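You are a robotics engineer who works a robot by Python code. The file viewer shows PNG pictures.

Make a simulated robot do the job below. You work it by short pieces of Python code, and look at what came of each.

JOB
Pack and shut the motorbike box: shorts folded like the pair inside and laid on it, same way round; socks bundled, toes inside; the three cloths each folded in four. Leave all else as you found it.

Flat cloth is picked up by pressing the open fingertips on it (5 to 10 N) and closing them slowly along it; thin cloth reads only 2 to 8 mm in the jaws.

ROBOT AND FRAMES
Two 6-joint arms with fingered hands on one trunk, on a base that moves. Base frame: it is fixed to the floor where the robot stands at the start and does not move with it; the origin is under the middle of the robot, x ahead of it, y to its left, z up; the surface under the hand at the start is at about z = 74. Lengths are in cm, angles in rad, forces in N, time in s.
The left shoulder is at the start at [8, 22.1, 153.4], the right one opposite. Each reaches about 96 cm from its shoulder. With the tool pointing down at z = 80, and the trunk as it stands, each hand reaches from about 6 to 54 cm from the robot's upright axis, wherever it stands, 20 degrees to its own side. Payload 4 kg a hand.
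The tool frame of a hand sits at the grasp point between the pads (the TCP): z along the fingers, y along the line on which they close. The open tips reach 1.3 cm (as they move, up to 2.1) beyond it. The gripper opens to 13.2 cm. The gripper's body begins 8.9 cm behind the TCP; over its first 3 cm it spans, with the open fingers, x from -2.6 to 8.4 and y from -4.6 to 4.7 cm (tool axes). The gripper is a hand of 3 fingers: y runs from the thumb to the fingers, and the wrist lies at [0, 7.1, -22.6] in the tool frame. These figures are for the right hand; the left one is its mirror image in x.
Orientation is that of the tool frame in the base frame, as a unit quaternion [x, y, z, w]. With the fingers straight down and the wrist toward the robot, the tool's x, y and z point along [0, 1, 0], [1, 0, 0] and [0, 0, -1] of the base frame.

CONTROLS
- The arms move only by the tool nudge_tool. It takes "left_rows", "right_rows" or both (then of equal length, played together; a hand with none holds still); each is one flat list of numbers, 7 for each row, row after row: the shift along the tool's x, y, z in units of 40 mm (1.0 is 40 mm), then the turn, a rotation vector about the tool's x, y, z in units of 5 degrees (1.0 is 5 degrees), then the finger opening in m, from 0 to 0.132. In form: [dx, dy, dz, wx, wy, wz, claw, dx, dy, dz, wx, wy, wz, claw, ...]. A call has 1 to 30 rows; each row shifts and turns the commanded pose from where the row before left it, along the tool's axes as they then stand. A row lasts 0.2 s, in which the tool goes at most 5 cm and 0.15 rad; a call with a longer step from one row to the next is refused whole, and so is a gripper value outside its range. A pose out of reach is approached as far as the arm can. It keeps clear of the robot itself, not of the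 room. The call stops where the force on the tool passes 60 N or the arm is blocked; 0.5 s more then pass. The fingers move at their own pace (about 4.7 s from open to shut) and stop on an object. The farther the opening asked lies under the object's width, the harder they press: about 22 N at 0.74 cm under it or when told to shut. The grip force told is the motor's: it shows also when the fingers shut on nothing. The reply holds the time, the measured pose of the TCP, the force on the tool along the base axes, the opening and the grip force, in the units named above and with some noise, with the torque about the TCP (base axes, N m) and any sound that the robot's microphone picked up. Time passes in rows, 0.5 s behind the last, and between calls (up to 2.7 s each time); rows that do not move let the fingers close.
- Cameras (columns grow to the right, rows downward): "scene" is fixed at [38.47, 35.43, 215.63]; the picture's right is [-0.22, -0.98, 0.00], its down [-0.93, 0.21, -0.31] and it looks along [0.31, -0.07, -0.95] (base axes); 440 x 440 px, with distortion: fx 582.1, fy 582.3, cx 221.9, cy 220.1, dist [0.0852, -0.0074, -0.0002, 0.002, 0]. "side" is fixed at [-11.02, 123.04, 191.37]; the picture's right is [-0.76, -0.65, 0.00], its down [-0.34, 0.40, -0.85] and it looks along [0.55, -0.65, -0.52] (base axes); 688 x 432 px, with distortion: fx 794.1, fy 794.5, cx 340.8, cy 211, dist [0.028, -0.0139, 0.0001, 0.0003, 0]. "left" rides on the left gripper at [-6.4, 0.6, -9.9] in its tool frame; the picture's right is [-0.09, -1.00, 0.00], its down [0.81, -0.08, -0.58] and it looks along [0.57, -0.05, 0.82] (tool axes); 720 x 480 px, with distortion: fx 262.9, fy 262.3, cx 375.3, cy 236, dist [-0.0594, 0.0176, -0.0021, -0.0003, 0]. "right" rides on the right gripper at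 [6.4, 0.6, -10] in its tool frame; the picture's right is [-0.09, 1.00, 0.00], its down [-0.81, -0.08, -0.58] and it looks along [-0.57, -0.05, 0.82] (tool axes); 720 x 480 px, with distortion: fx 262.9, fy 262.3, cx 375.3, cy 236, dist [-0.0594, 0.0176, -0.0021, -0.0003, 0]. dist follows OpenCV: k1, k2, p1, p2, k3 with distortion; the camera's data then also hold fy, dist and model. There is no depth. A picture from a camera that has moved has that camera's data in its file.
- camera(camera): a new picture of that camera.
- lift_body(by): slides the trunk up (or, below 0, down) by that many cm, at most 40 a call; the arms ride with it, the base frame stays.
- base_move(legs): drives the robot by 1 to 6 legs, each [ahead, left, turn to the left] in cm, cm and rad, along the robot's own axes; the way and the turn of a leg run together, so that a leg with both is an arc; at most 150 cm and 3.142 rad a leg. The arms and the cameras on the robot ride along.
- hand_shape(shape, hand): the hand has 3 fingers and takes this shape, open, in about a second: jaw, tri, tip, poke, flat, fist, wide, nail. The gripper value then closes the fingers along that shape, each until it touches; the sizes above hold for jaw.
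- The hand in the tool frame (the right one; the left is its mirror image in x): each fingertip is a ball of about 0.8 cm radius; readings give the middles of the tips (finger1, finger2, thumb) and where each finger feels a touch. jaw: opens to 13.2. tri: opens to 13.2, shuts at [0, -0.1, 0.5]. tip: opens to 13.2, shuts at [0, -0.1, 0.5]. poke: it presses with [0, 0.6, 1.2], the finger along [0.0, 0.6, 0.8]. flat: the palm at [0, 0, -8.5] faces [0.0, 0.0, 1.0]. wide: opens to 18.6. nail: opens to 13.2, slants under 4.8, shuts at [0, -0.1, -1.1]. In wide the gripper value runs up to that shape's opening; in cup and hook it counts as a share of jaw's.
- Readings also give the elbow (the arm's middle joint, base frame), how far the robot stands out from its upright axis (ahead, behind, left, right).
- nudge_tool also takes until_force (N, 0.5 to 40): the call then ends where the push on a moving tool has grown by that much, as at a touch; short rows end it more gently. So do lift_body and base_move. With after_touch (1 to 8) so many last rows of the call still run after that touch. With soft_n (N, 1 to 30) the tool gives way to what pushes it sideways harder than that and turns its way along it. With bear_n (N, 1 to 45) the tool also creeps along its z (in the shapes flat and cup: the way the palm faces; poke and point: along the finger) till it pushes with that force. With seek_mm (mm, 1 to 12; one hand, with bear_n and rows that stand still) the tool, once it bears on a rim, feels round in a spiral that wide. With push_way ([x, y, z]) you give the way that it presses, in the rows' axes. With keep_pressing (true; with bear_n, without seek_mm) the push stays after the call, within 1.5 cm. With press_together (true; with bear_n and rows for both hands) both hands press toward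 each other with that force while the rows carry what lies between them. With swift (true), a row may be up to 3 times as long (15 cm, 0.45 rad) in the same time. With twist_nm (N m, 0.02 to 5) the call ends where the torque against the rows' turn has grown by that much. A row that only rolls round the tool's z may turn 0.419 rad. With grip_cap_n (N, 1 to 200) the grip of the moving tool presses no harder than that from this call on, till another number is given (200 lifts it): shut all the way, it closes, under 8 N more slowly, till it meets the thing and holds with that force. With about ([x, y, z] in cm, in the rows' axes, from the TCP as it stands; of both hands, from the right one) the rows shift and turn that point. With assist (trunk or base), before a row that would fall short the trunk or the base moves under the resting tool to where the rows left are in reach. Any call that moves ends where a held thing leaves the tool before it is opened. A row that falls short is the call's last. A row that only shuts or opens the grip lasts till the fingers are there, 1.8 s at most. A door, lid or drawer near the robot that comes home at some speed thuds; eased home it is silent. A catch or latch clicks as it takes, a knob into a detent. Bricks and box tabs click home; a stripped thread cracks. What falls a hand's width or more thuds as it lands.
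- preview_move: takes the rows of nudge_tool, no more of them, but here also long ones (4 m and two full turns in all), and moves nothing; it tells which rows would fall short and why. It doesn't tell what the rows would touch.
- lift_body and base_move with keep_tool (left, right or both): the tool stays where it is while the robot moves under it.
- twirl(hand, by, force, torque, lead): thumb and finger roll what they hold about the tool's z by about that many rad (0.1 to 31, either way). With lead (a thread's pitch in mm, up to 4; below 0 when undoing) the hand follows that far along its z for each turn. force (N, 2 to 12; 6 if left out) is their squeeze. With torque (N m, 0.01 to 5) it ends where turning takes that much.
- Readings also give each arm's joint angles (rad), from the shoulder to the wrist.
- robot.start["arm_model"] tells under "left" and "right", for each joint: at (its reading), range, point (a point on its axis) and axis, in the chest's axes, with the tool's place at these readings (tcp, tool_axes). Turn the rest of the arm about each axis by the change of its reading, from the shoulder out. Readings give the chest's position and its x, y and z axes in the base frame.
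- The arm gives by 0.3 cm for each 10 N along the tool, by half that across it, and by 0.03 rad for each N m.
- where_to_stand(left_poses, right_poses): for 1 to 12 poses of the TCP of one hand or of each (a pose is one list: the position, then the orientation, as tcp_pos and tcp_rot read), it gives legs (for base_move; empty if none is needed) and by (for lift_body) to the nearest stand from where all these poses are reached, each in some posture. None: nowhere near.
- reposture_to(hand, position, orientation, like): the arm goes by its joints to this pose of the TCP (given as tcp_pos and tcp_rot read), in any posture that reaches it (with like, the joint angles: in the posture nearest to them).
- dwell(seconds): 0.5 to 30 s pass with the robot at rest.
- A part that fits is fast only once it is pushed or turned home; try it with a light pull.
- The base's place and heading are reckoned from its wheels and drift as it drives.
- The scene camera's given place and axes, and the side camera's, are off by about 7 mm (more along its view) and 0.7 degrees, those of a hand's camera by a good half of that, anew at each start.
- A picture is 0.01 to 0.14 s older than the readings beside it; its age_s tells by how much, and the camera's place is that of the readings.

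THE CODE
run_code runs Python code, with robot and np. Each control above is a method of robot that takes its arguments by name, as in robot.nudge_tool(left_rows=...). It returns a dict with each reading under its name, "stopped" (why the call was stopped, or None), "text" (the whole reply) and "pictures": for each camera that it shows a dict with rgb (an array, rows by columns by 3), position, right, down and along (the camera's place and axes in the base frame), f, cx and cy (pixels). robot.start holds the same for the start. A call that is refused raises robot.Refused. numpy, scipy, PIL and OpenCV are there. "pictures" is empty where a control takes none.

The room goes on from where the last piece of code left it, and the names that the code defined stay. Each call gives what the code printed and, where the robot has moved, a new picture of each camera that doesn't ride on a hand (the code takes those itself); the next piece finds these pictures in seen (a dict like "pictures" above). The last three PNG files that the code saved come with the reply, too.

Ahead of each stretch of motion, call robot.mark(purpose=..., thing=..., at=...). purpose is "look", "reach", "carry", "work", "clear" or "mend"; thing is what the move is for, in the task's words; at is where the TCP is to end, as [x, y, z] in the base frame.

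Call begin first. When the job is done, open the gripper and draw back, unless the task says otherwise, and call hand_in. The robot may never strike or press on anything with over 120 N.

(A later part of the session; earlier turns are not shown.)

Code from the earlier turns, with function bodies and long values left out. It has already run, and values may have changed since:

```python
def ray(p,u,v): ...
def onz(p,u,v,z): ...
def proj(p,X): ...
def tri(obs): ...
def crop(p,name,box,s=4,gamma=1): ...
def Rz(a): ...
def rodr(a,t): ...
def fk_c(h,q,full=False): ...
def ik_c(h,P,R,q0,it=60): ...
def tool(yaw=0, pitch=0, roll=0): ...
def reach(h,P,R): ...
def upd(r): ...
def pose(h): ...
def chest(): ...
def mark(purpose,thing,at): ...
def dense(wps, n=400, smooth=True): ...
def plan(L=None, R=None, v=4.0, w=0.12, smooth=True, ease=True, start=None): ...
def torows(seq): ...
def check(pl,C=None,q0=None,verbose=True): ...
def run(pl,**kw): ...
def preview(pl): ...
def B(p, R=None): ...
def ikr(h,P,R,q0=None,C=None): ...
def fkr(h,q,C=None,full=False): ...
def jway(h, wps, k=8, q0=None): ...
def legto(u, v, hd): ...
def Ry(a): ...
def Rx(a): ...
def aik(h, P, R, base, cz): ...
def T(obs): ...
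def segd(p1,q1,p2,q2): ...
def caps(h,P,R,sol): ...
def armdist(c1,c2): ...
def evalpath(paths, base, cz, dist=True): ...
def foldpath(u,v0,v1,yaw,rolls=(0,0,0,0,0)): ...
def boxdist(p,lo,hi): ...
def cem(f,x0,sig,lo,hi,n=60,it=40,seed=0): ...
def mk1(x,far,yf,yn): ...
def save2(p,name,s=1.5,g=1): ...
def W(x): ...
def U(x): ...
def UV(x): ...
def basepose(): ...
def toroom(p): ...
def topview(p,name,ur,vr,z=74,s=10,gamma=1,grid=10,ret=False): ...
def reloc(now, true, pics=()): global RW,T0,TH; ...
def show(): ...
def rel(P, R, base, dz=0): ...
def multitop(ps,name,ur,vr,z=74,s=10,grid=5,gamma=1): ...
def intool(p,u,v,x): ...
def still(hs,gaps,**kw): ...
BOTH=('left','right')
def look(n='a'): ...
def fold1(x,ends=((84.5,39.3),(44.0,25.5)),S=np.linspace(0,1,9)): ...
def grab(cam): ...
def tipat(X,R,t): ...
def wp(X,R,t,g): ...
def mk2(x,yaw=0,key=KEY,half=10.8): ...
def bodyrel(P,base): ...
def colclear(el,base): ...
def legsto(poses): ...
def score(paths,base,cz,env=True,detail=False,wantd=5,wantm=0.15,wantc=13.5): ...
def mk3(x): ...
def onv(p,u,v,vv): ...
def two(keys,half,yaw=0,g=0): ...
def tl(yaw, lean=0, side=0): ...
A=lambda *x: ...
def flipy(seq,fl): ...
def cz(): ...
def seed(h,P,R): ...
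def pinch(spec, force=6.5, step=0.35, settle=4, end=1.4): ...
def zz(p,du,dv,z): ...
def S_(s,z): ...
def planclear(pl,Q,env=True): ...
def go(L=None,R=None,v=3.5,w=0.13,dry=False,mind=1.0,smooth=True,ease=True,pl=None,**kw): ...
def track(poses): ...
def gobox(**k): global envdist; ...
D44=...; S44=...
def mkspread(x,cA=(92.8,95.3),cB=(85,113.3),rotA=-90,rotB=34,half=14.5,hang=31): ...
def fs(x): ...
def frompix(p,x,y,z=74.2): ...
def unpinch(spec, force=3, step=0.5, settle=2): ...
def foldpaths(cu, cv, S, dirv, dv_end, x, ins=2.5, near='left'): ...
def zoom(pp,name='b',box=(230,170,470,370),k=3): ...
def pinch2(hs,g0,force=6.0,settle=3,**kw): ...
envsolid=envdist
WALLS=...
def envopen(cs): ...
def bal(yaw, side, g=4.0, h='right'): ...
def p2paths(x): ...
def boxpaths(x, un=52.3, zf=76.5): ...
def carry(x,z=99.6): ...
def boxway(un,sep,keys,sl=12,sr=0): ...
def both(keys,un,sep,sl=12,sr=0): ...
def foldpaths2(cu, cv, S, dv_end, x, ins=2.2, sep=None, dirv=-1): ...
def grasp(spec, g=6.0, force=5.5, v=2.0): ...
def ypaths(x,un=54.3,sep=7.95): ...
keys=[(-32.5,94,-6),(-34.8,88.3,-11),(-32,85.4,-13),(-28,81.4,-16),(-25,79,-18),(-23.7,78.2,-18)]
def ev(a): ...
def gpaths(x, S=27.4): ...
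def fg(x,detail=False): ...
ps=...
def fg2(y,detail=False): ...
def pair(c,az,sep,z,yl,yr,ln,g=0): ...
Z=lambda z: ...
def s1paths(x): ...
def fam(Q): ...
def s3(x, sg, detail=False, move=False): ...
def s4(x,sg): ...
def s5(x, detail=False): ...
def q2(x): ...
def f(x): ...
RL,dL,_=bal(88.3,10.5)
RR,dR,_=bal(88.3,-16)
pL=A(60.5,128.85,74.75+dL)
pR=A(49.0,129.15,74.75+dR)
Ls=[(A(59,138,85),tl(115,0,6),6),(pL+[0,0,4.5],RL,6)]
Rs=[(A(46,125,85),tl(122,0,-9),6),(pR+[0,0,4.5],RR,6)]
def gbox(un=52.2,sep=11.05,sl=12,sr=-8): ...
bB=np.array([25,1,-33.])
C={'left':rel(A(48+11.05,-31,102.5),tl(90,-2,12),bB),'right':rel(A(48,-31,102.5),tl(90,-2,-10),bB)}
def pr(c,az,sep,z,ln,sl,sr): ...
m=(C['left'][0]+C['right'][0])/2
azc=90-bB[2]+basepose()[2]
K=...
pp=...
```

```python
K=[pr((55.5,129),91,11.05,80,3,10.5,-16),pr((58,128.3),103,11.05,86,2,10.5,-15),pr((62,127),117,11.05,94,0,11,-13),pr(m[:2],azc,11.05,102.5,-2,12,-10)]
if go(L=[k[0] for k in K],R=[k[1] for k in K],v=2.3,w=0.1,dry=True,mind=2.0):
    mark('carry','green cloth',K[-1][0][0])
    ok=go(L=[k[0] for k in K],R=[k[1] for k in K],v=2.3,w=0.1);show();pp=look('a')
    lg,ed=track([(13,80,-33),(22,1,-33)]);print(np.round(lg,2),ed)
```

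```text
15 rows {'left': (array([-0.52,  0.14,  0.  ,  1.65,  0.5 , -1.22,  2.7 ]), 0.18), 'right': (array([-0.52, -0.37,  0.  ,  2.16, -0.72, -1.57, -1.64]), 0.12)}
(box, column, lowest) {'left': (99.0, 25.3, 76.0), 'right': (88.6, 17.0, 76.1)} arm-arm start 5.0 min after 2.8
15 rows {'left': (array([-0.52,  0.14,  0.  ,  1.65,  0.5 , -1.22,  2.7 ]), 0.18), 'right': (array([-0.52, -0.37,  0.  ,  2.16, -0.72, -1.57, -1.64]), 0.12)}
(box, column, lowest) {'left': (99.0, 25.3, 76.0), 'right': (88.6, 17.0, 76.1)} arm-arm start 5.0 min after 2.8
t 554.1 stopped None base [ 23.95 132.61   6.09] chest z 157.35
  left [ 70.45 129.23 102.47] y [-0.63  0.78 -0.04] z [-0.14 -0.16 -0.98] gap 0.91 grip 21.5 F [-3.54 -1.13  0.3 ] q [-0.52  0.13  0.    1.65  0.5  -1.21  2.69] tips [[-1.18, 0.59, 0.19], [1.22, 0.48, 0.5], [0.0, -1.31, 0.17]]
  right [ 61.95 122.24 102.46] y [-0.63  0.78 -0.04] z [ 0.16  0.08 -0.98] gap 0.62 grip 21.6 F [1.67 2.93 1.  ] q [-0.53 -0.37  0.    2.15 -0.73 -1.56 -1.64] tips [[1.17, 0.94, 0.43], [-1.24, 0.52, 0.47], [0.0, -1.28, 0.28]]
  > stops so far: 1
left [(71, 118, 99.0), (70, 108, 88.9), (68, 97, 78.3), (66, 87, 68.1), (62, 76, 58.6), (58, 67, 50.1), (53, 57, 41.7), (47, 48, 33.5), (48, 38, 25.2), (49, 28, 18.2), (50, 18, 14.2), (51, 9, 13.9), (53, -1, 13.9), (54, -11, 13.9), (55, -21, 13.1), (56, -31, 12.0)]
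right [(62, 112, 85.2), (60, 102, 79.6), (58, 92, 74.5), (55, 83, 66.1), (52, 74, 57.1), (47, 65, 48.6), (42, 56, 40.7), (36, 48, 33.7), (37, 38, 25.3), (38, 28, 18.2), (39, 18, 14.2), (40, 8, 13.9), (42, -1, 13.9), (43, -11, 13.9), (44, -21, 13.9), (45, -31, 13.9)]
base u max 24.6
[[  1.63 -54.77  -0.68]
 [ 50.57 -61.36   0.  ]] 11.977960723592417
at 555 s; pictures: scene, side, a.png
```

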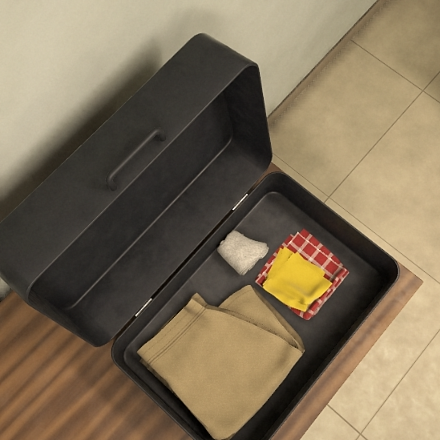

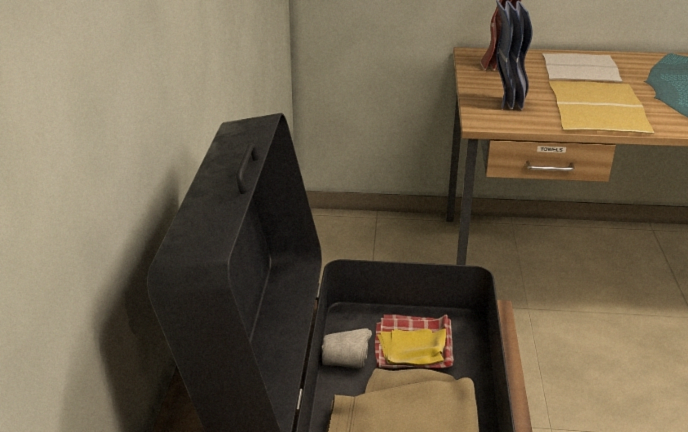

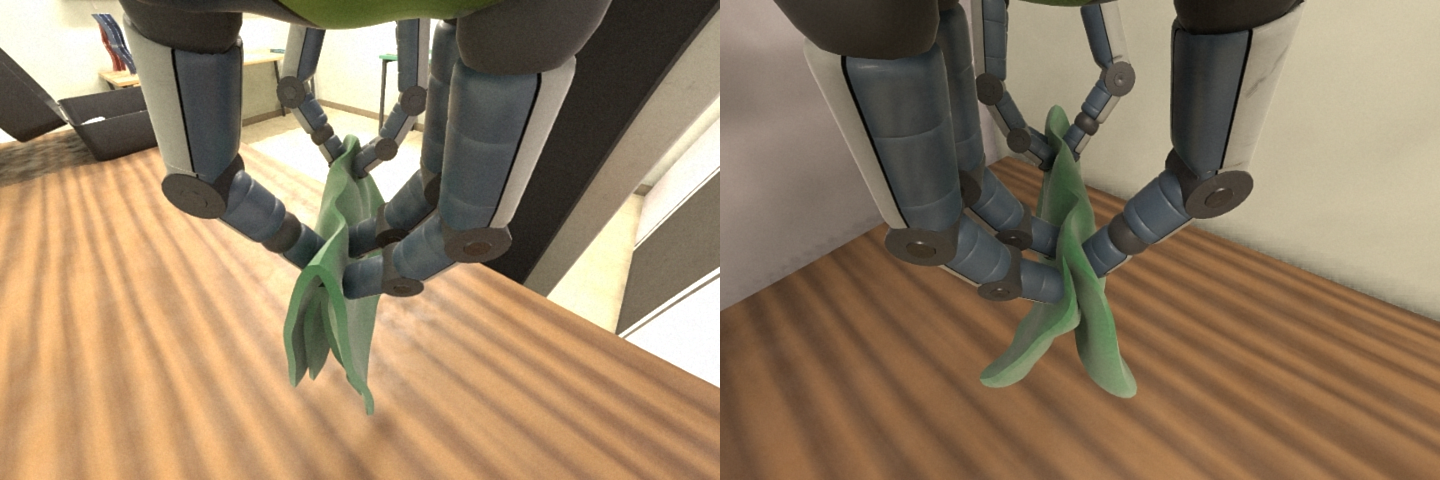

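```python
mark('carry','green cloth',(57,-31,102.5))
upd(robot.base_move(legs=lg));show()
pp=look('a');multitop([pp['left'],pp['right']],'b.png',(28,85),(-52,12),z=87,s=11,gamma=0.6)
```

```text
t 562.3 stopped None base [ 18.08   5.38 -36.02] chest z 157.35
  left [ 50.23 -28.56 102.39] y [ 0.05  1.   -0.04] z [-0.21 -0.03 -0.98] gap 0.86 grip 21.6 F [-3.24  2.07  0.5 ] q [-0.52  0.14  0.    1.65  0.5  -1.21  2.7 ] tips [[-1.2, 0.76, 0.28], [1.22, 0.48, 0.5], [-0.01, -1.25, 0.21]]
  right [ 39.29 -27.99 102.29] y [ 0.05  1.   -0.04] z [ 0.17 -0.05 -0.98] gap 0.6 grip 22.3 F [3.25 0.19 0.8 ] q [-0.53 -0.37  0.    2.15 -0.73 -1.56 -1.63] tips [[1.21, 0.76, 0.24], [-1.2, 0.55, 0.46], [0.0, -1.28, 0.28]]
  > stops so far: 1
at 562 s; pictures: scene, side, a.png, b.png
```

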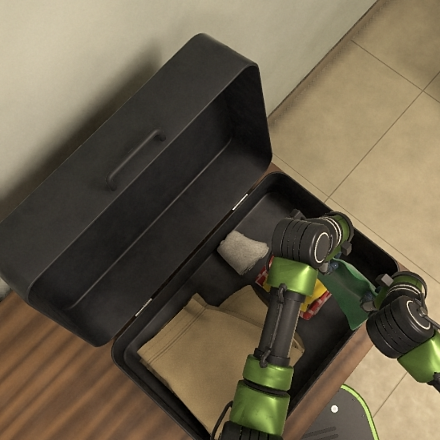

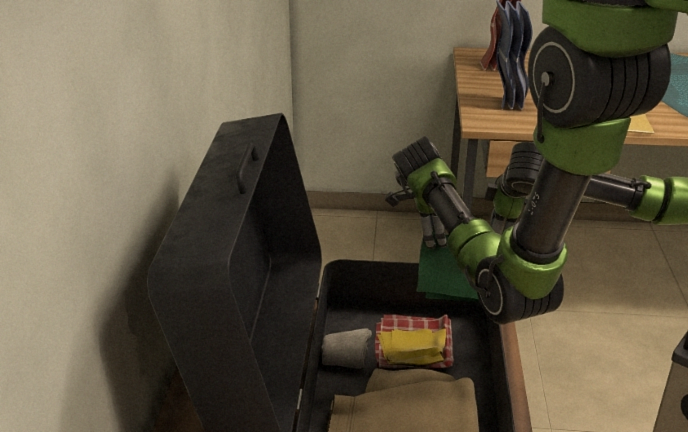

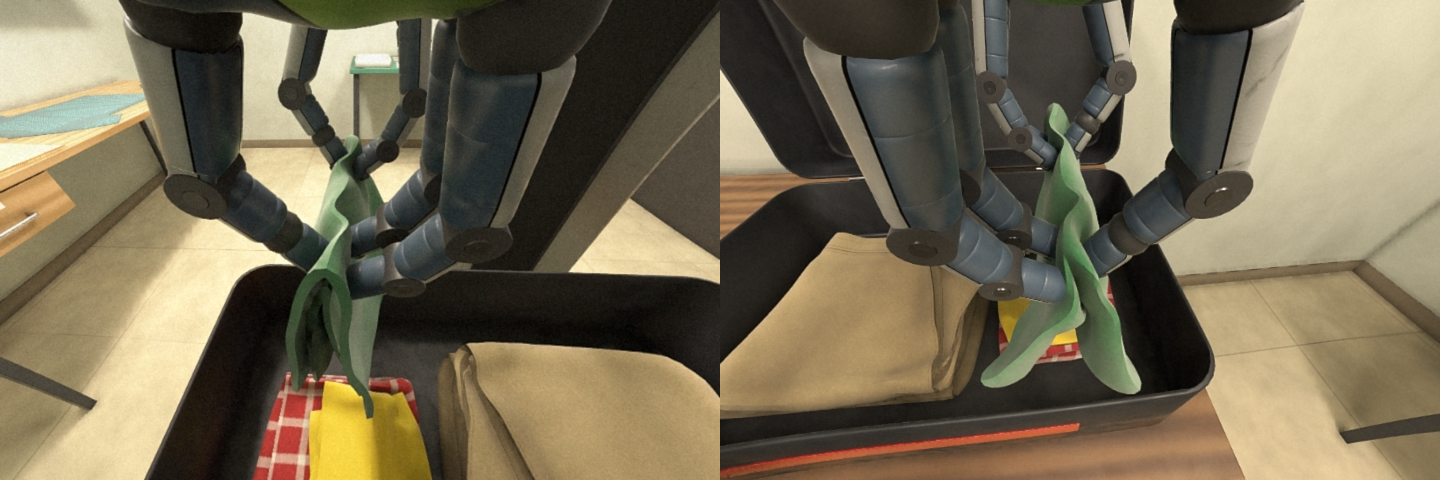

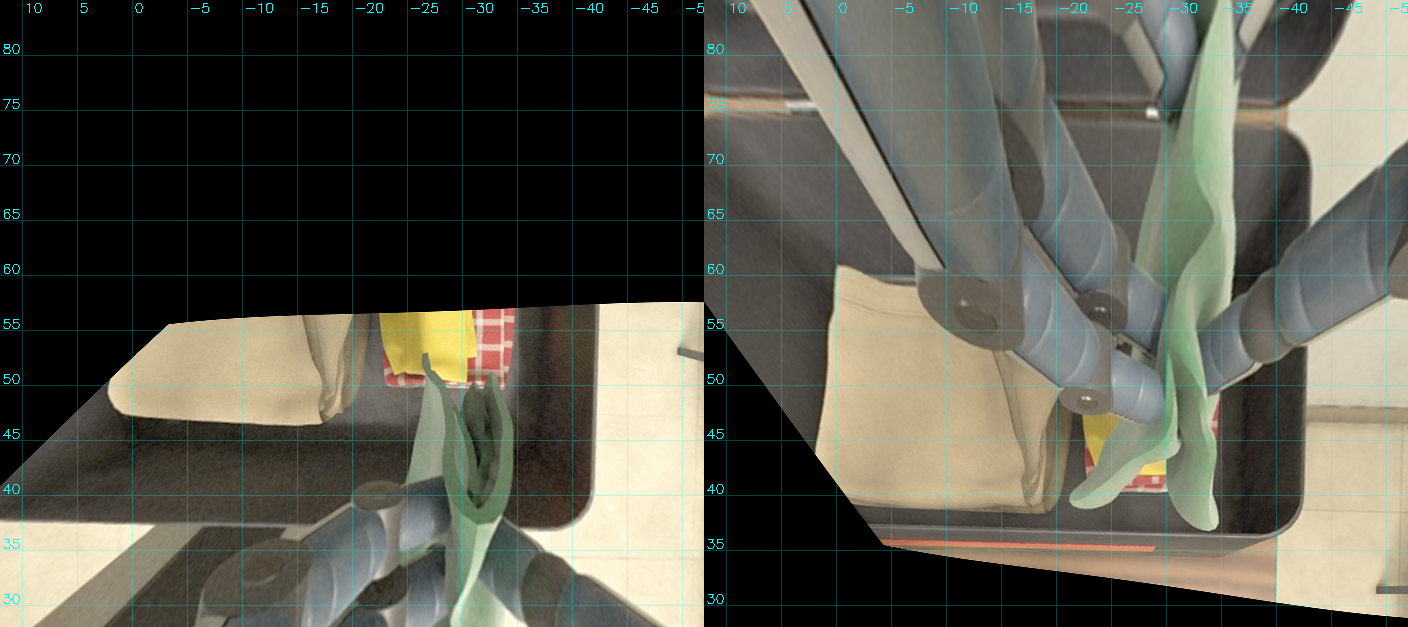

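```python
reloc([(36.05,-42.15),(36.9,-3),(75,-13)],[(40.8,-42.5),(40.8,-3.35),(79.1,-12.5)],[pp['left'],pp['right']]);show()
for n,cam,x,y,z in[('lead near','right',985-720,382,92),('trail near','right',1133-720,392,91.5),('lead far','left',371,415,90.5),('trail far','left',293,388,90.5)]: print(n,frompix(pp[cam],x,y,z).round(1))
multitop([pp['left'],pp['right']],'b.png',(42,74),(-44,-14),z=76,s=22)
envdist=envopen
keys=[(-31.5,101.5,-10),(-32.5,96,-18),(-34,91,-24),(-31.5,88,-24),(-27,84,-24),(-24,81.5,-22),(-22.5,80,-20)]
Ls,Rs=boxway(52.6,10.9,keys,13,-7)
go(L=Ls,R=Rs,v=2,dry=True)
```

```text
reloc deg 1.26 shift at pts [ 4.25 -0.07] res 0.01
t 562.3 stopped None base [ 21.79   4.62 -34.76] chest z 157.35
  left [ 54.68 -28.6  102.39] y [ 0.03  1.   -0.04] z [-0.21 -0.03 -0.98] gap 0.86 grip 21.6 F [-3.29  2.    0.5 ] q [-0.52  0.14  0.    1.65  0.5  -1.21  2.7 ] tips [[-1.2, 0.76, 0.28], [1.22, 0.48, 0.5], [-0.01, -1.25, 0.21]]
  right [ 43.73 -28.27 102.29] y [ 0.03  1.   -0.04] z [ 0.17 -0.04 -0.98] gap 0.6 grip 22.3 F [3.24 0.27 0.8 ] q [-0.53 -0.37  0.    2.15 -0.73 -1.56 -1.63] tips [[1.21, 0.76, 0.24], [-1.2, 0.55, 0.46], [0.0, -1.28, 0.28]]
  > stops so far: 1
Traceback (most recent call last):
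  File "code173", line 2, in <module>
    for n,cam,x,y,z in[('lead near','right',985-720,382,92),('trail near','right',1133-720,392,91.5),('lead far','left',371,415,90.5),('trail far','left',293,388,90.5)]: print(n,frompix(pp[cam],x,y,z).round(1))
                                                                                                                                                                                  ~~~~~~~^^^^^^^^^^^^^^^
  File "code78", line 4, in frompix
    def frompix(p,x,y,z=74.2): return onz(p,720-x,480-y,z)   # pixel of the turned picture
                                      ~~~^^^^^^^^^^^^^^^^^
  File "code2", line 9, in onz
    d=ray(p,u,v); o=np.array(p['position']); return o+d*(z-o[2])/d[2]
  File "code2", line 6, in ray
    x=cv2.undistortPointsIter(np.array([[[u,v]]],float),K(p),np.array(p['dist'],float),None,None,(cv2.TERM_CRITERIA_COUNT|cv2.TERM_CRITERIA_EPS,50,1e-9))[0,0]
                                                        ~^^^
TypeError: 'list' object is not callable
at 562 s; pictures: none, as the robot has not moved
```

```python
def K(p): return np.array([[p['f'],0,p['cx']],[0,p['fy'],p['cy']],[0,0,1.]])
for n,cam,x,y,z in[('lead near','right',985-720,382,92),('trail near','right',1133-720,392,91.5),('lead far','left',371,415,90.5),('trail far','left',293,388,90.5)]: print(n,frompix(pp[cam],x,y,z).round(1))
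multitop([pp['left'],pp['right']],'b.png',(42,74),(-44,-14),z=76,s=22)
envdist=envopen
keys=[(-31.5,101.5,-10),(-32.5,96,-18),(-34,91,-24),(-31.5,88,-24),(-27,84,-24),(-24,81.5,-22),(-22.5,80,-20)]
Ls,Rs=boxway(52.6,10.9,keys,13,-7)
go(L=Ls,R=Rs,v=2,dry=True)
```

```text
lead near [ 42.  -22.9  92. ]
trail near [ 40.5 -32.8  91.5]
lead far [ 58.  -26.7  90.5]
trail far [ 56.6 -32.3  90.5]
20 rows {'left': (array([-0.15,  0.25,  0.  ,  0.68,  1.43, -0.85,  1.37]), 0.16), 'right': (array([-0.9 ,  0.14,  0.  ,  0.85, -1.04, -1.43, -0.85]), 0.09)}
(box, column, lowest) {'left': (2.4, 26.4, 80.0), 'right': (1.0, 17.4, 80.0)} arm-arm start 4.7 min after 3.1
at 562 s; pictures: b.png
```

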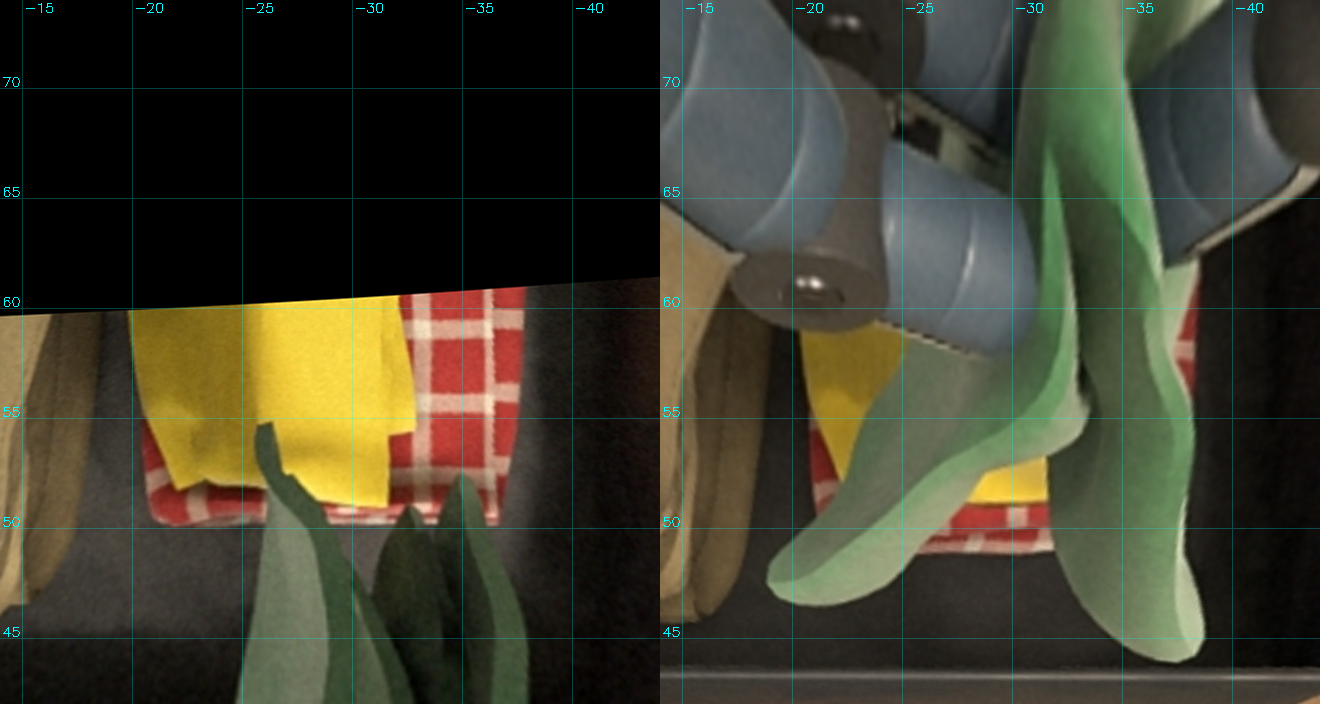

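```python
keys=[(-29,101,-14),(-30.2,95.5,-32),(-32,90.3,-40),(-30,87.3,-39),(-26.5,84,-32),(-23.7,81.4,-24),(-22.5,80,-20)]
Ls,Rs=boxway(53,10.9,keys,13,-7)
if go(L=Ls,R=Rs,v=2,dry=True):
    mark('carry','green cloth into the box',Ls[-1][0])
    ok=go(L=Ls[:3],R=Rs[:3],v=2,w=0.1);show();pp=look('a')
```

```text
19 rows {'left': (array([-0.15,  0.26,  0.  ,  0.66,  1.43, -0.85,  1.36]), 0.2), 'right': (array([-0.89,  0.15,  0.  ,  0.84, -1.04, -1.43, -0.85]), 0.13)}
(box, column, lowest) {'left': (2.0, 26.4, 80.0), 'right': (1.3, 17.4, 80.0)} arm-arm start 4.7 min after 2.0
12 rows {'left': (array([-0.22,  0.24,  0.  ,  0.85,  1.74, -0.92,  1.27]), 0.21), 'right': (array([-0.78,  0.03,  0.  ,  1.14, -1.38, -1.58, -1.07]), 0.13)}
(box, column, lowest) {'left': (3.9, 26.4, 90.3), 'right': (7.9, 17.4, 90.3)} arm-arm start 4.7 min after 2.0
t 565.3 stopped None base [ 21.8    4.61 -34.76] chest z 157.35
  left [ 63.94 -31.88  90.27] y [ 0.    0.77 -0.64] z [-0.22 -0.62 -0.75] gap 0.84 grip 22.3 F [-1.73  2.91  1.3 ] q [-0.22  0.24  0.    0.85  1.74 -0.92  1.26] tips [[-1.16, 0.63, 0.14], [1.22, 0.48, 0.5], [0.04, -1.33, 0.3]]
  right [ 53.07 -31.93  90.37] y [ 0.01  0.77 -0.64] z [ 0.13 -0.64 -0.76] gap 0.65 grip 21.8 F [5.49 0.59 1.1 ] q [-0.78  0.03  0.    1.14 -1.38 -1.58 -1.06] tips [[1.21, 0.76, 0.24], [-1.23, 0.32, 0.35], [-0.04, -1.24, 0.44]]
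  > stops so far: 1
at 566 s; pictures: scene, side, a.png
```

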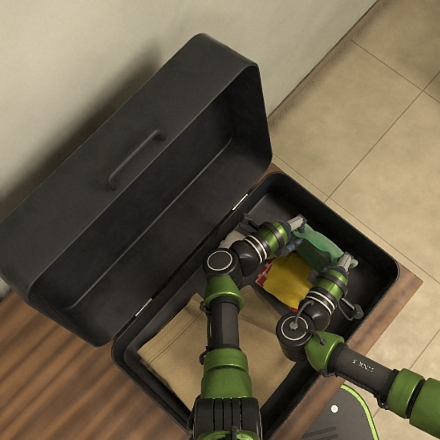

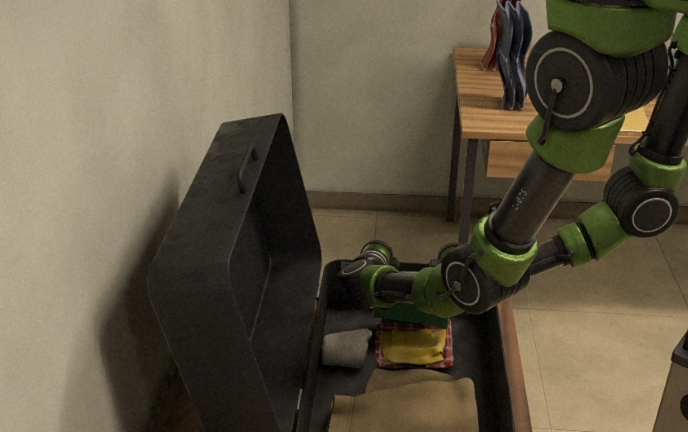

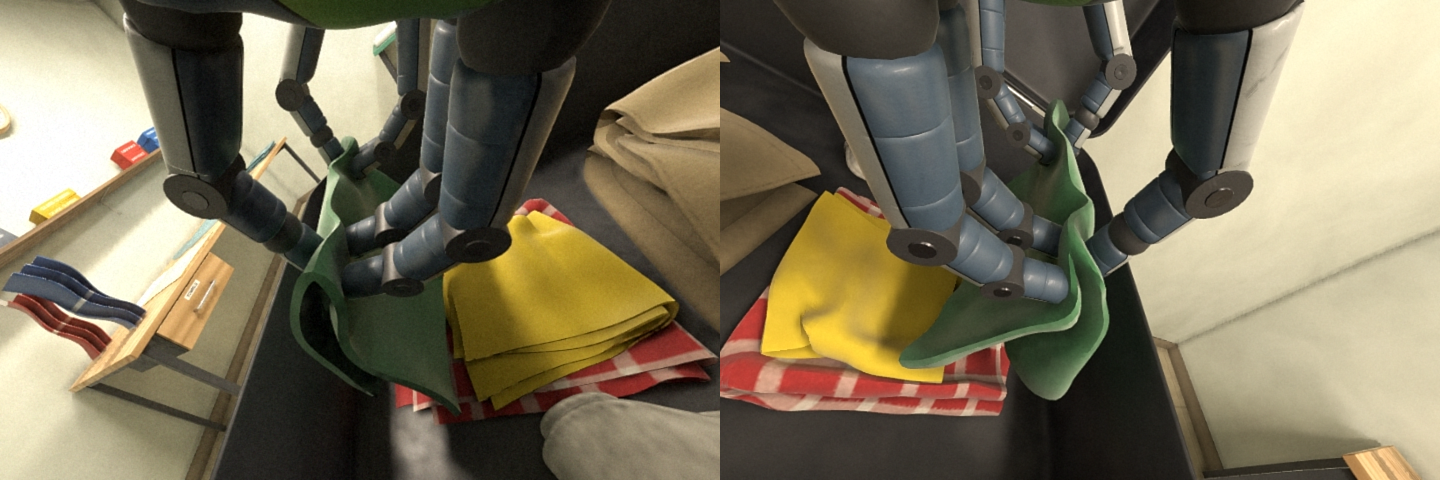

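```python
keys=[(-36.3,89,-38),(-36.9,86.9,-38),(-33,86.5,-38),(-28.8,86.2,-36)]
Ls,Rs=boxway(53,10.8,keys,13,-7)
ok=go(L=Ls,R=Rs,v=1.3);show();pp=look('a')
```

```text
13 rows {'left': (array([-0.19,  0.25,  0.  ,  0.73,  1.72, -0.94,  1.2 ]), 0.24), 'right': (array([-0.85,  0.09,  0.  ,  0.97, -1.29, -1.58, -0.94]), 0.07)}
(box, column, lowest) {'left': (2.0, 31.2, 86.2), 'right': (2.0, 22.6, 86.2)} arm-arm start 3.3 min after 3.5
NOT RUN, short: [('left', 6, 0.9, 0.02), ('left', 7, 0.4, 0.01)]
t 565.3 stopped None base [ 21.8    4.61 -34.76] chest z 157.35
  left [ 63.94 -31.88  90.27] y [ 0.    0.77 -0.64] z [-0.22 -0.62 -0.75] gap 0.84 grip 22.3 F [-1.73  2.91  1.3 ] q [-0.22  0.24  0.    0.85  1.74 -0.92  1.26] tips [[-1.16, 0.63, 0.14], [1.22, 0.48, 0.5], [0.04, -1.33, 0.3]]
  right [ 53.07 -31.93  90.37] y [ 0.01  0.77 -0.64] z [ 0.13 -0.64 -0.76] gap 0.65 grip 21.8 F [5.49 0.59 1.1 ] q [-0.78  0.03  0.    1.14 -1.38 -1.58 -1.06] tips [[1.21, 0.76, 0.24], [-1.23, 0.32, 0.35], [-0.04, -1.24, 0.44]]
  > stops so far: 1
at 566 s; pictures: a.png
```

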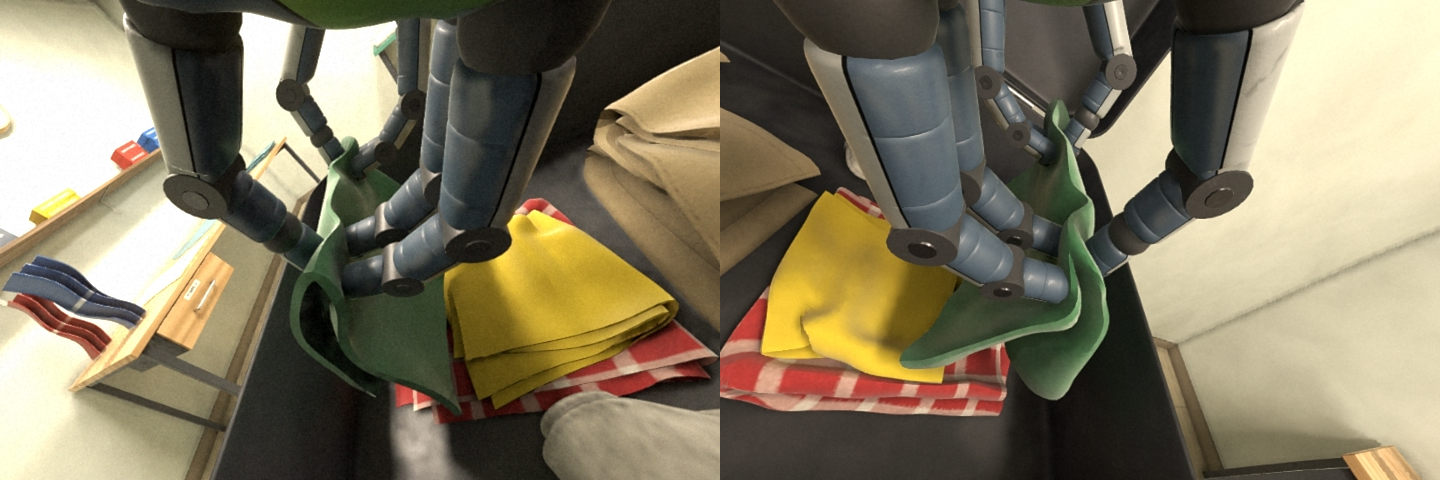

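```python
Ls,Rs=boxway(53,10.8,[(-36.7,90.5,-38)],13,-7)
ok=go(L=Ls,R=Rs,v=1.5)
if ok:
    upd(robot.lift_body(by=-3.6));show();p1=look('b')
    Ls,Rs=boxway(53,10.8,[(-33,86.5,-38),(-28.8,86.2,-36)],13,-7)
    ok=go(L=Ls,R=Rs,v=1.3);show()
pp=look('a')
```

```text
5 rows {'left': (array([-0.3 ,  0.38,  0.  ,  0.68,  1.78, -0.84,  1.23]), 0.05), 'right': (array([-0.63, -0.  ,  0.  ,  1.2 , -1.4 , -1.44, -1.12]), 0.04)}
(box, column, lowest) {'left': (3.9, 31.2, 90.3), 'right': (4.0, 22.5, 90.4)} arm-arm start 3.3 min after 3.5
t 568.6 stopped None base [ 21.8    4.61 -34.76] chest z 153.76
  left [ 63.74 -36.72  86.98] y [-0.    0.79 -0.62] z [-0.23 -0.6  -0.77] gap 0.84 grip 21.7 F [-1.91  2.54  1.2 ] q [-0.3   0.38  0.    0.67  1.78 -0.85  1.23] tips [[-1.16, 0.63, 0.14], [1.22, 0.48, 0.5], [0.04, -1.33, 0.3]]
  right [ 52.98 -36.74  86.93] y [-0.    0.79 -0.62] z [ 0.12 -0.61 -0.78] gap 0.65 grip 21.8 F [4.27 0.7  0.9 ] q [-0.63  0.    0.    1.2  -1.41 -1.44 -1.13] tips [[1.21, 0.76, 0.24], [-1.23, 0.32, 0.35], [-0.04, -1.24, 0.44]]
  > stops so far: 1
8 rows {'left': (array([-0.18,  0.16,  0.  ,  0.99,  1.6 , -0.92,  1.41]), 0.05), 'right': (array([-0.85,  0.03,  0.  ,  1.17, -1.29, -1.62, -1.07]), 0.03)}
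(box, column, lowest) {'left': (2.2, 28.9, 86.2), 'right': (2.2, 22.3, 86.2)} arm-arm start 3.9 min after 2.6
t 571.1 stopped None base [ 21.8    4.61 -34.76] chest z 153.76
  left [ 63.84 -28.8   86.16] y [ 0.    0.81 -0.59] z [-0.22 -0.57 -0.79] gap 0.84 grip 22.2 F [-1.22  1.96  1.3 ] q [-0.19  0.17  0.    0.98  1.6  -0.92  1.39] tips [[-1.16, 0.63, 0.14], [1.22, 0.48, 0.5], [0.04, -1.33, 0.3]]
  right [ 53.05 -28.75  86.18] y [-0.    0.81 -0.59] z [ 0.13 -0.58 -0.8 ] gap 0.65 grip 22.2 F [ 4.71 -0.32  1.3 ] q [-0.85  0.03  0.    1.16 -1.3  -1.61 -1.06] tips [[1.21, 0.76, 0.24], [-1.23, 0.32, 0.35], [-0.04, -1.24, 0.44]]
  > stops so far: 1
at 571 s; pictures: scene, side, b.png, a.png
```

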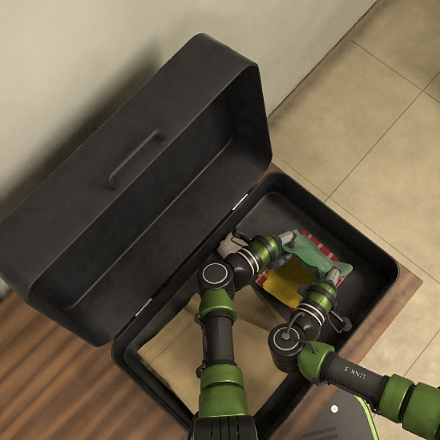

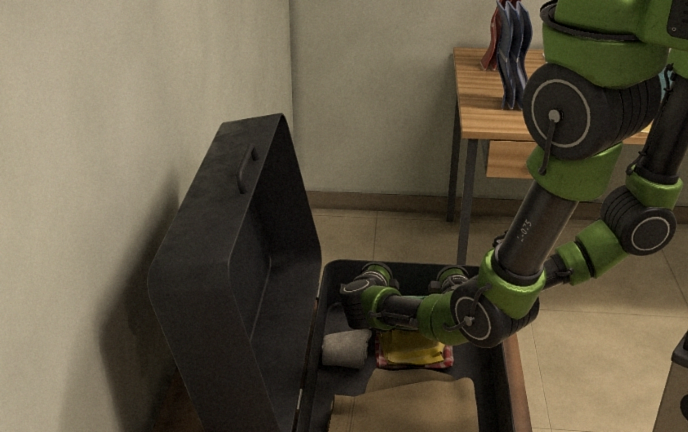

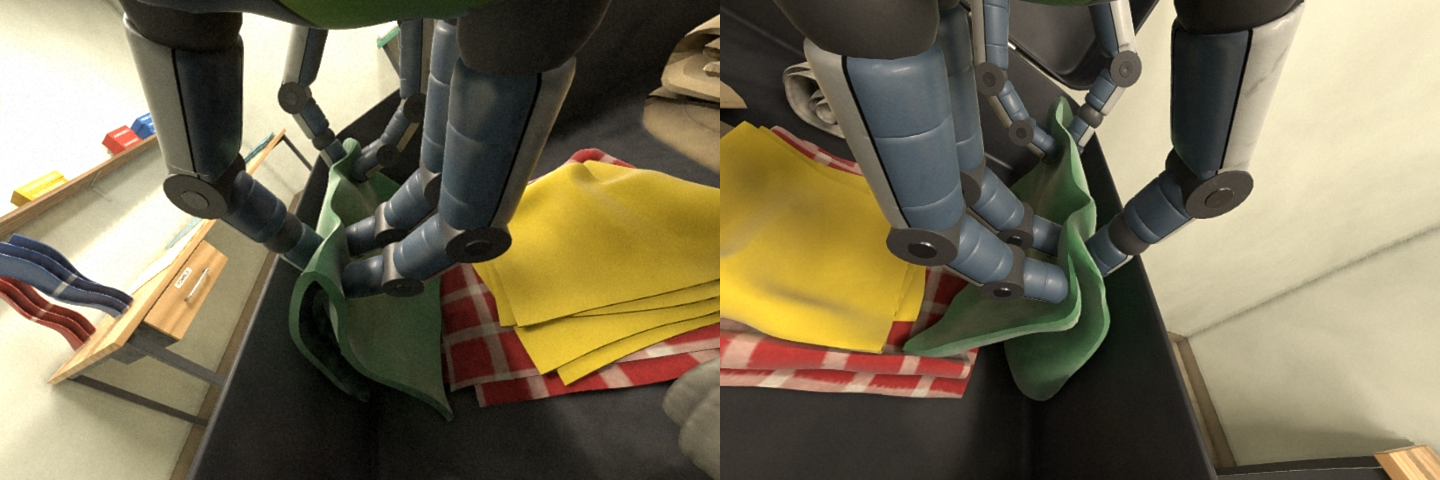

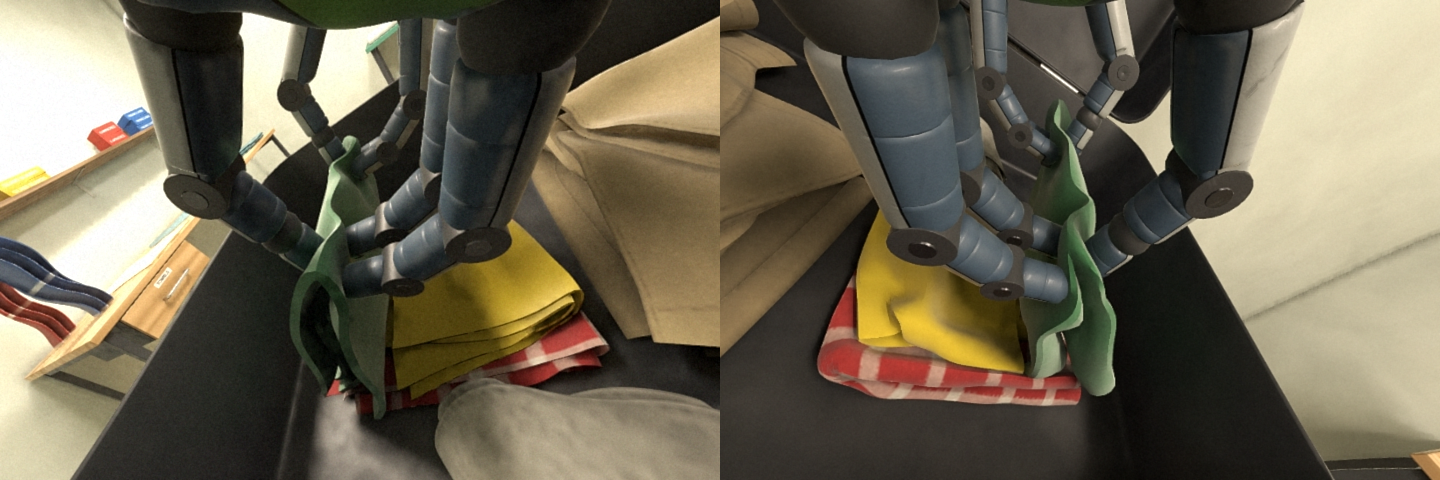

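```python
Ls,Rs=boxway(53,10.8,[(-26,84.5,-33),(-23.8,82,-27),(-22.6,79.9,-22)],13,-7)
ok=go(L=Ls,R=Rs,v=1.4);show();p1=look('a')
if ok:
    mark('clear','green cloth',(64,-20,86))
    go(**both([(-21.9,80.4,-22,3.8,0.1)],53,10.8,13,-7),v=0.2,ease=False)
    go(**both([(-19.6,81.8,-20,4,0.3),(-20.5,87,-10,4,0.3)],53,11,13,-7),v=1.3)
    show()
pp=look('b');multitop([pp['left'],pp['right']],'c.png',(42,74),(-44,-14),z=78,s=22)
```

```text
8 rows {'left': (array([-0.14,  0.16,  0.  ,  0.92,  1.34, -0.9 ,  1.53]), 0.04), 'right': (array([-0.91,  0.08,  0.  ,  1.03, -1.05, -1.52, -0.95]), 0.04)}
(box, column, lowest) {'left': (2.1, 27.9, 79.9), 'right': (1.2, 22.3, 79.9)} arm-arm start 2.7 min after 2.3
t 573.6 stopped None base [ 21.8    4.61 -34.76] chest z 153.76
  left [ 63.77 -22.55  79.89] y [-0.    0.93 -0.37] z [-0.23 -0.36 -0.9 ] gap 0.84 grip 21.7 F [-1.34  1.66  0.9 ] q [-0.14  0.16  0.    0.91  1.35 -0.89  1.52] tips [[-1.22, 0.71, 0.27], [1.22, 0.48, 0.5], [-0.01, -1.33, 0.18]]
  right [ 52.99 -22.56  79.92] y [-0.    0.93 -0.37] z [ 0.12 -0.37 -0.92] gap 0.62 grip 21.7 F [3.09 0.39 1.6 ] q [-0.91  0.08  0.    1.03 -1.06 -1.51 -0.95] tips [[1.21, 0.76, 0.24], [-1.25, 0.5, 0.48], [0.01, -1.33, 0.31]]
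  > stops so far: 1
5 rows {'left': (array([-0.13,  0.13,  0.  ,  0.97,  1.32, -0.91,  1.56]), 0.01), 'right': (array([-0.92,  0.08,  0.  ,  1.05, -1.05, -1.54, -0.96]), 0.0)}
(box, column, lowest) {'left': (2.1, 28.1, 79.9), 'right': (1.2, 22.8, 79.9)} arm-arm start 2.7 min after 2.4
8 rows {'left': (array([-0.17,  0.07,  0.  ,  1.34,  0.88, -1.05,  2.1 ]), 0.13), 'right': (array([-0.85, -0.04,  0.  ,  1.48, -0.87, -1.59, -1.24]), 0.11)}
(box, column, lowest) {'left': (2.1, 25.7, 80.4), 'right': (1.6, 21.2, 80.4)} arm-arm start 2.2 min after 1.4
t 577.4 stopped None base [ 21.8    4.61 -34.76] chest z 153.76
  left [ 64.34 -20.46  86.96] y [-0.    0.98 -0.17] z [-0.23 -0.17 -0.96] gap 4.08 grip 0.0 F [-0.47  2.23  0.8 ] q [-0.17  0.07  0.    1.34  0.88 -1.04  2.09] tips [[-1.15, 2.71, 0.52], [1.25, 2.84, 0.52], [0.0, -2.87, 0.45]]
  right [ 53.21 -20.51  86.93] y [-0.    0.98 -0.18] z [ 0.12 -0.18 -0.98] gap 4.06 grip 0.1 F [1.49 0.83 1.2 ] q [-0.85 -0.04  0.    1.48 -0.88 -1.58 -1.23] tips [[1.24, 2.77, 0.52], [-1.22, 2.82, 0.46], [0.02, -2.88, 0.42]]
  > stops so far: 1
at 577 s; pictures: scene, side, a.png, b.png, c.png
```

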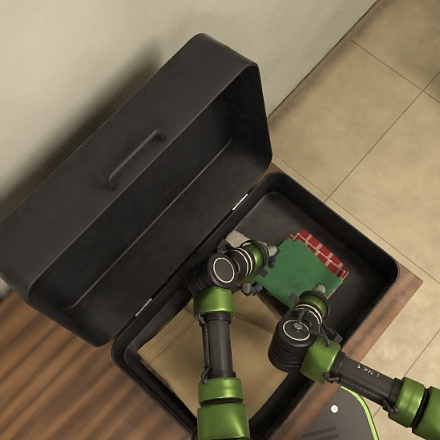

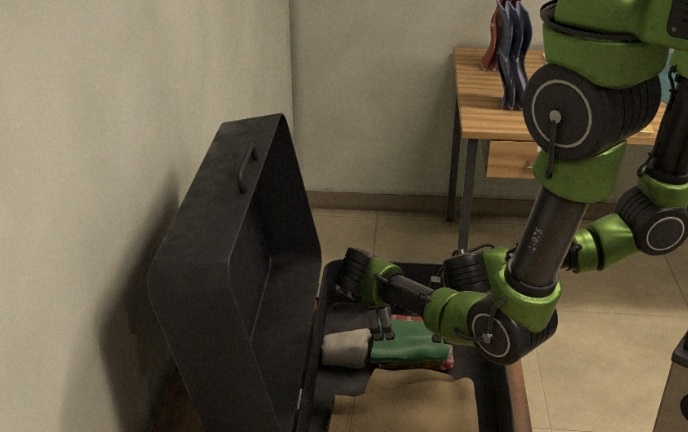

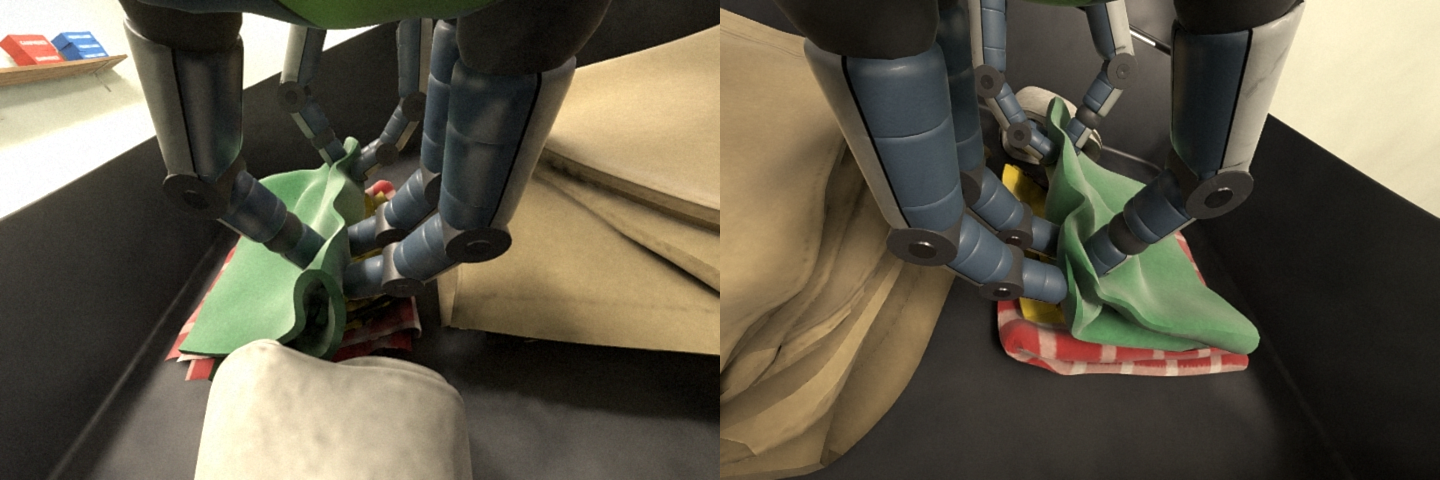

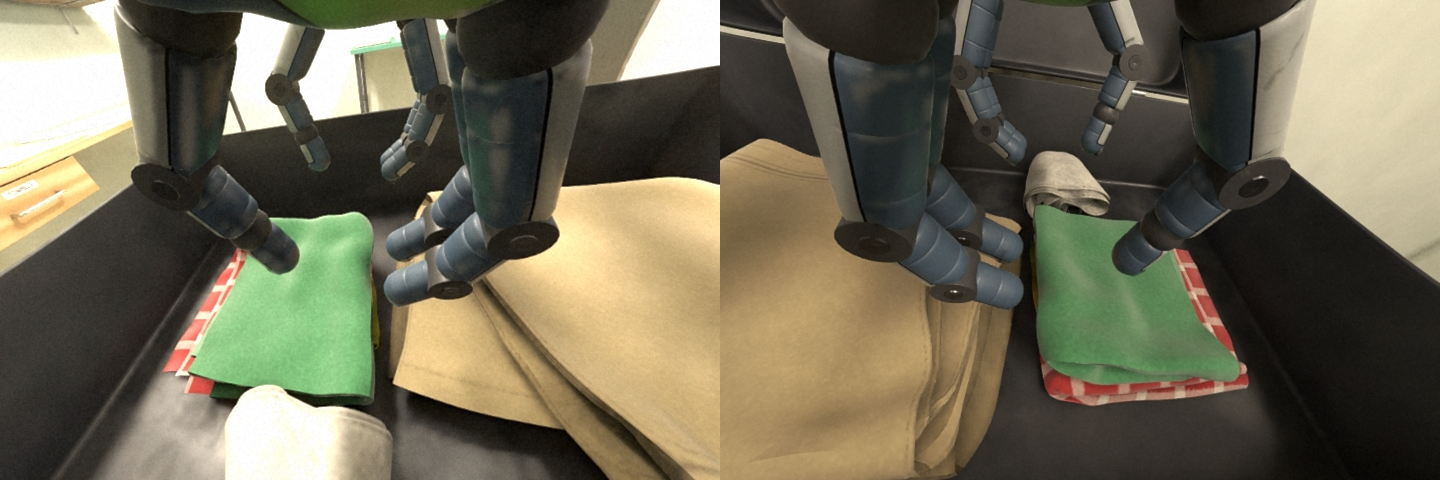

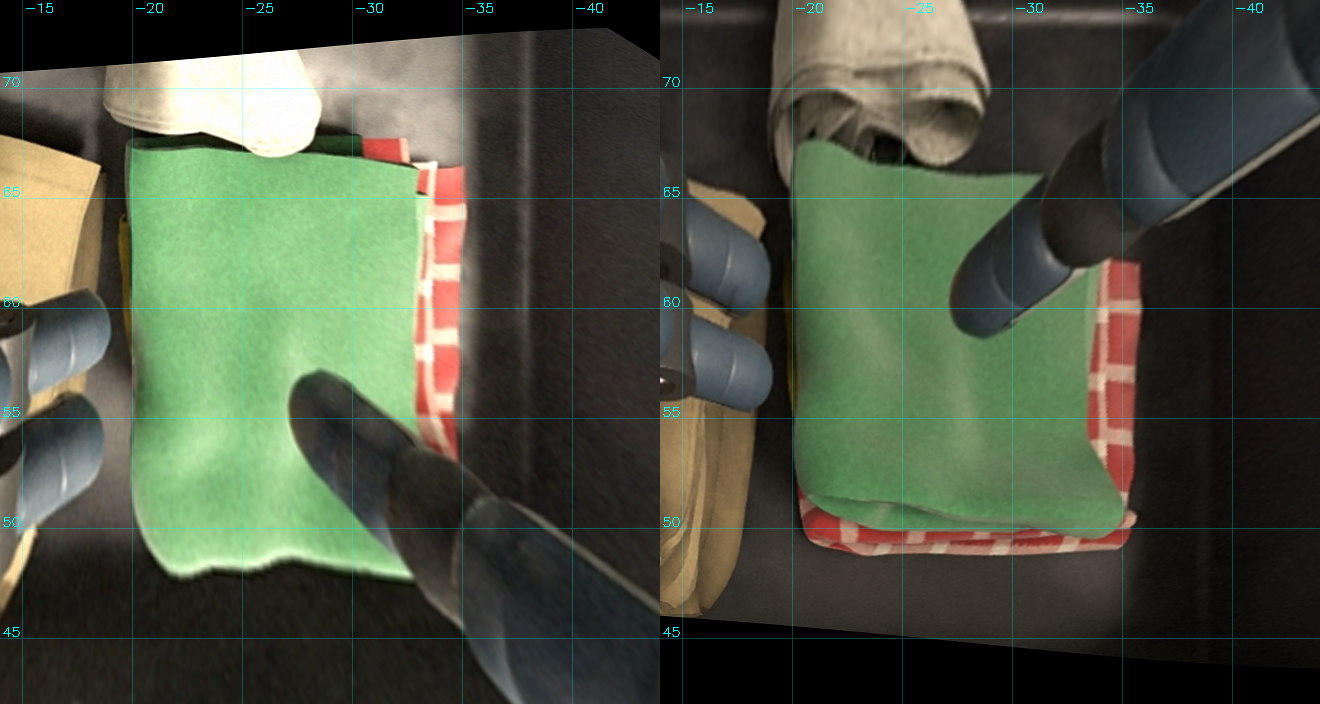

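```python
import inspect
from PIL import Image
ps=grab('scene'); pd=grab('side')
Image.fromarray(ps['rgb']).resize((880,880),Image.LANCZOS).save('s1.png')
Image.fromarray(pd['rgb']).resize((1376,864),Image.LANCZOS).save('s2.png')
show()
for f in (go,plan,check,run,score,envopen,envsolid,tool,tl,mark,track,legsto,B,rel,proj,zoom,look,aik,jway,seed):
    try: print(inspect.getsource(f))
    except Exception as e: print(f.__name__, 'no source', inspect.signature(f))
```

```text
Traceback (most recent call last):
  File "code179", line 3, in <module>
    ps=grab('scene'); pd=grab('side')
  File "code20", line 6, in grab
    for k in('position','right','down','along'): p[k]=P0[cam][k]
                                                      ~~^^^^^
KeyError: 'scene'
at 577 s; pictures: none, as the robot has not moved
```

```python
import dis
P0={'scene':{k:np.array(S44[k]) for k in('position','right','down','along')},'side':{k:np.array(D44[k]) for k in('position','right','down','along')}}
ps=grab('scene'); pd=grab('side')
Image.fromarray(ps['rgb']).resize((1100,1100),Image.LANCZOS).save('s1.png')
Image.fromarray(pd['rgb']).resize((1376,864),Image.LANCZOS).save('s2.png')
show(); print(WALLS)
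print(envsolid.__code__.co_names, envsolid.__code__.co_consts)
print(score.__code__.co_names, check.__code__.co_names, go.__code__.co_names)
```

```text
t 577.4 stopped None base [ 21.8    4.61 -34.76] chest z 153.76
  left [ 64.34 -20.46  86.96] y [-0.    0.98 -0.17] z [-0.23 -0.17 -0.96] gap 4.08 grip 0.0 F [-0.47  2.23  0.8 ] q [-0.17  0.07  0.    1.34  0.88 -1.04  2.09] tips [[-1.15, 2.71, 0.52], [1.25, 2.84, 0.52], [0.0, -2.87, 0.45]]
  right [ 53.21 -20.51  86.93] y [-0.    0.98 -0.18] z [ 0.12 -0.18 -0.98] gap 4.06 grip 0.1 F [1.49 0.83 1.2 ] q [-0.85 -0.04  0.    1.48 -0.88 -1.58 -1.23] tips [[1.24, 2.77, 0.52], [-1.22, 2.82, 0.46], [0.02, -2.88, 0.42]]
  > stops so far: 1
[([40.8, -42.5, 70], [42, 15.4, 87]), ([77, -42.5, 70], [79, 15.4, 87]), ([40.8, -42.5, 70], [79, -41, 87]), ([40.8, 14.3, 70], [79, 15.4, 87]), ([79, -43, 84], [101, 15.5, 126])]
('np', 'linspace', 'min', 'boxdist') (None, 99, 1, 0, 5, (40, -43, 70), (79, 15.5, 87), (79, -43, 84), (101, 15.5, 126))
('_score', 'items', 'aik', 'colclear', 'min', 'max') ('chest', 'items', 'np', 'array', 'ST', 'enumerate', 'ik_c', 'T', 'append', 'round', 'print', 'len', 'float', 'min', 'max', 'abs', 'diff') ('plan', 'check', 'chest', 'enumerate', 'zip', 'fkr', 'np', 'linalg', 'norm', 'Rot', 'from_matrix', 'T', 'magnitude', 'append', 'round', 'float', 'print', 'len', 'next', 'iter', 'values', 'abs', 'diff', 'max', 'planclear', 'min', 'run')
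at 577 s; pictures: s1.png, s2.png
```

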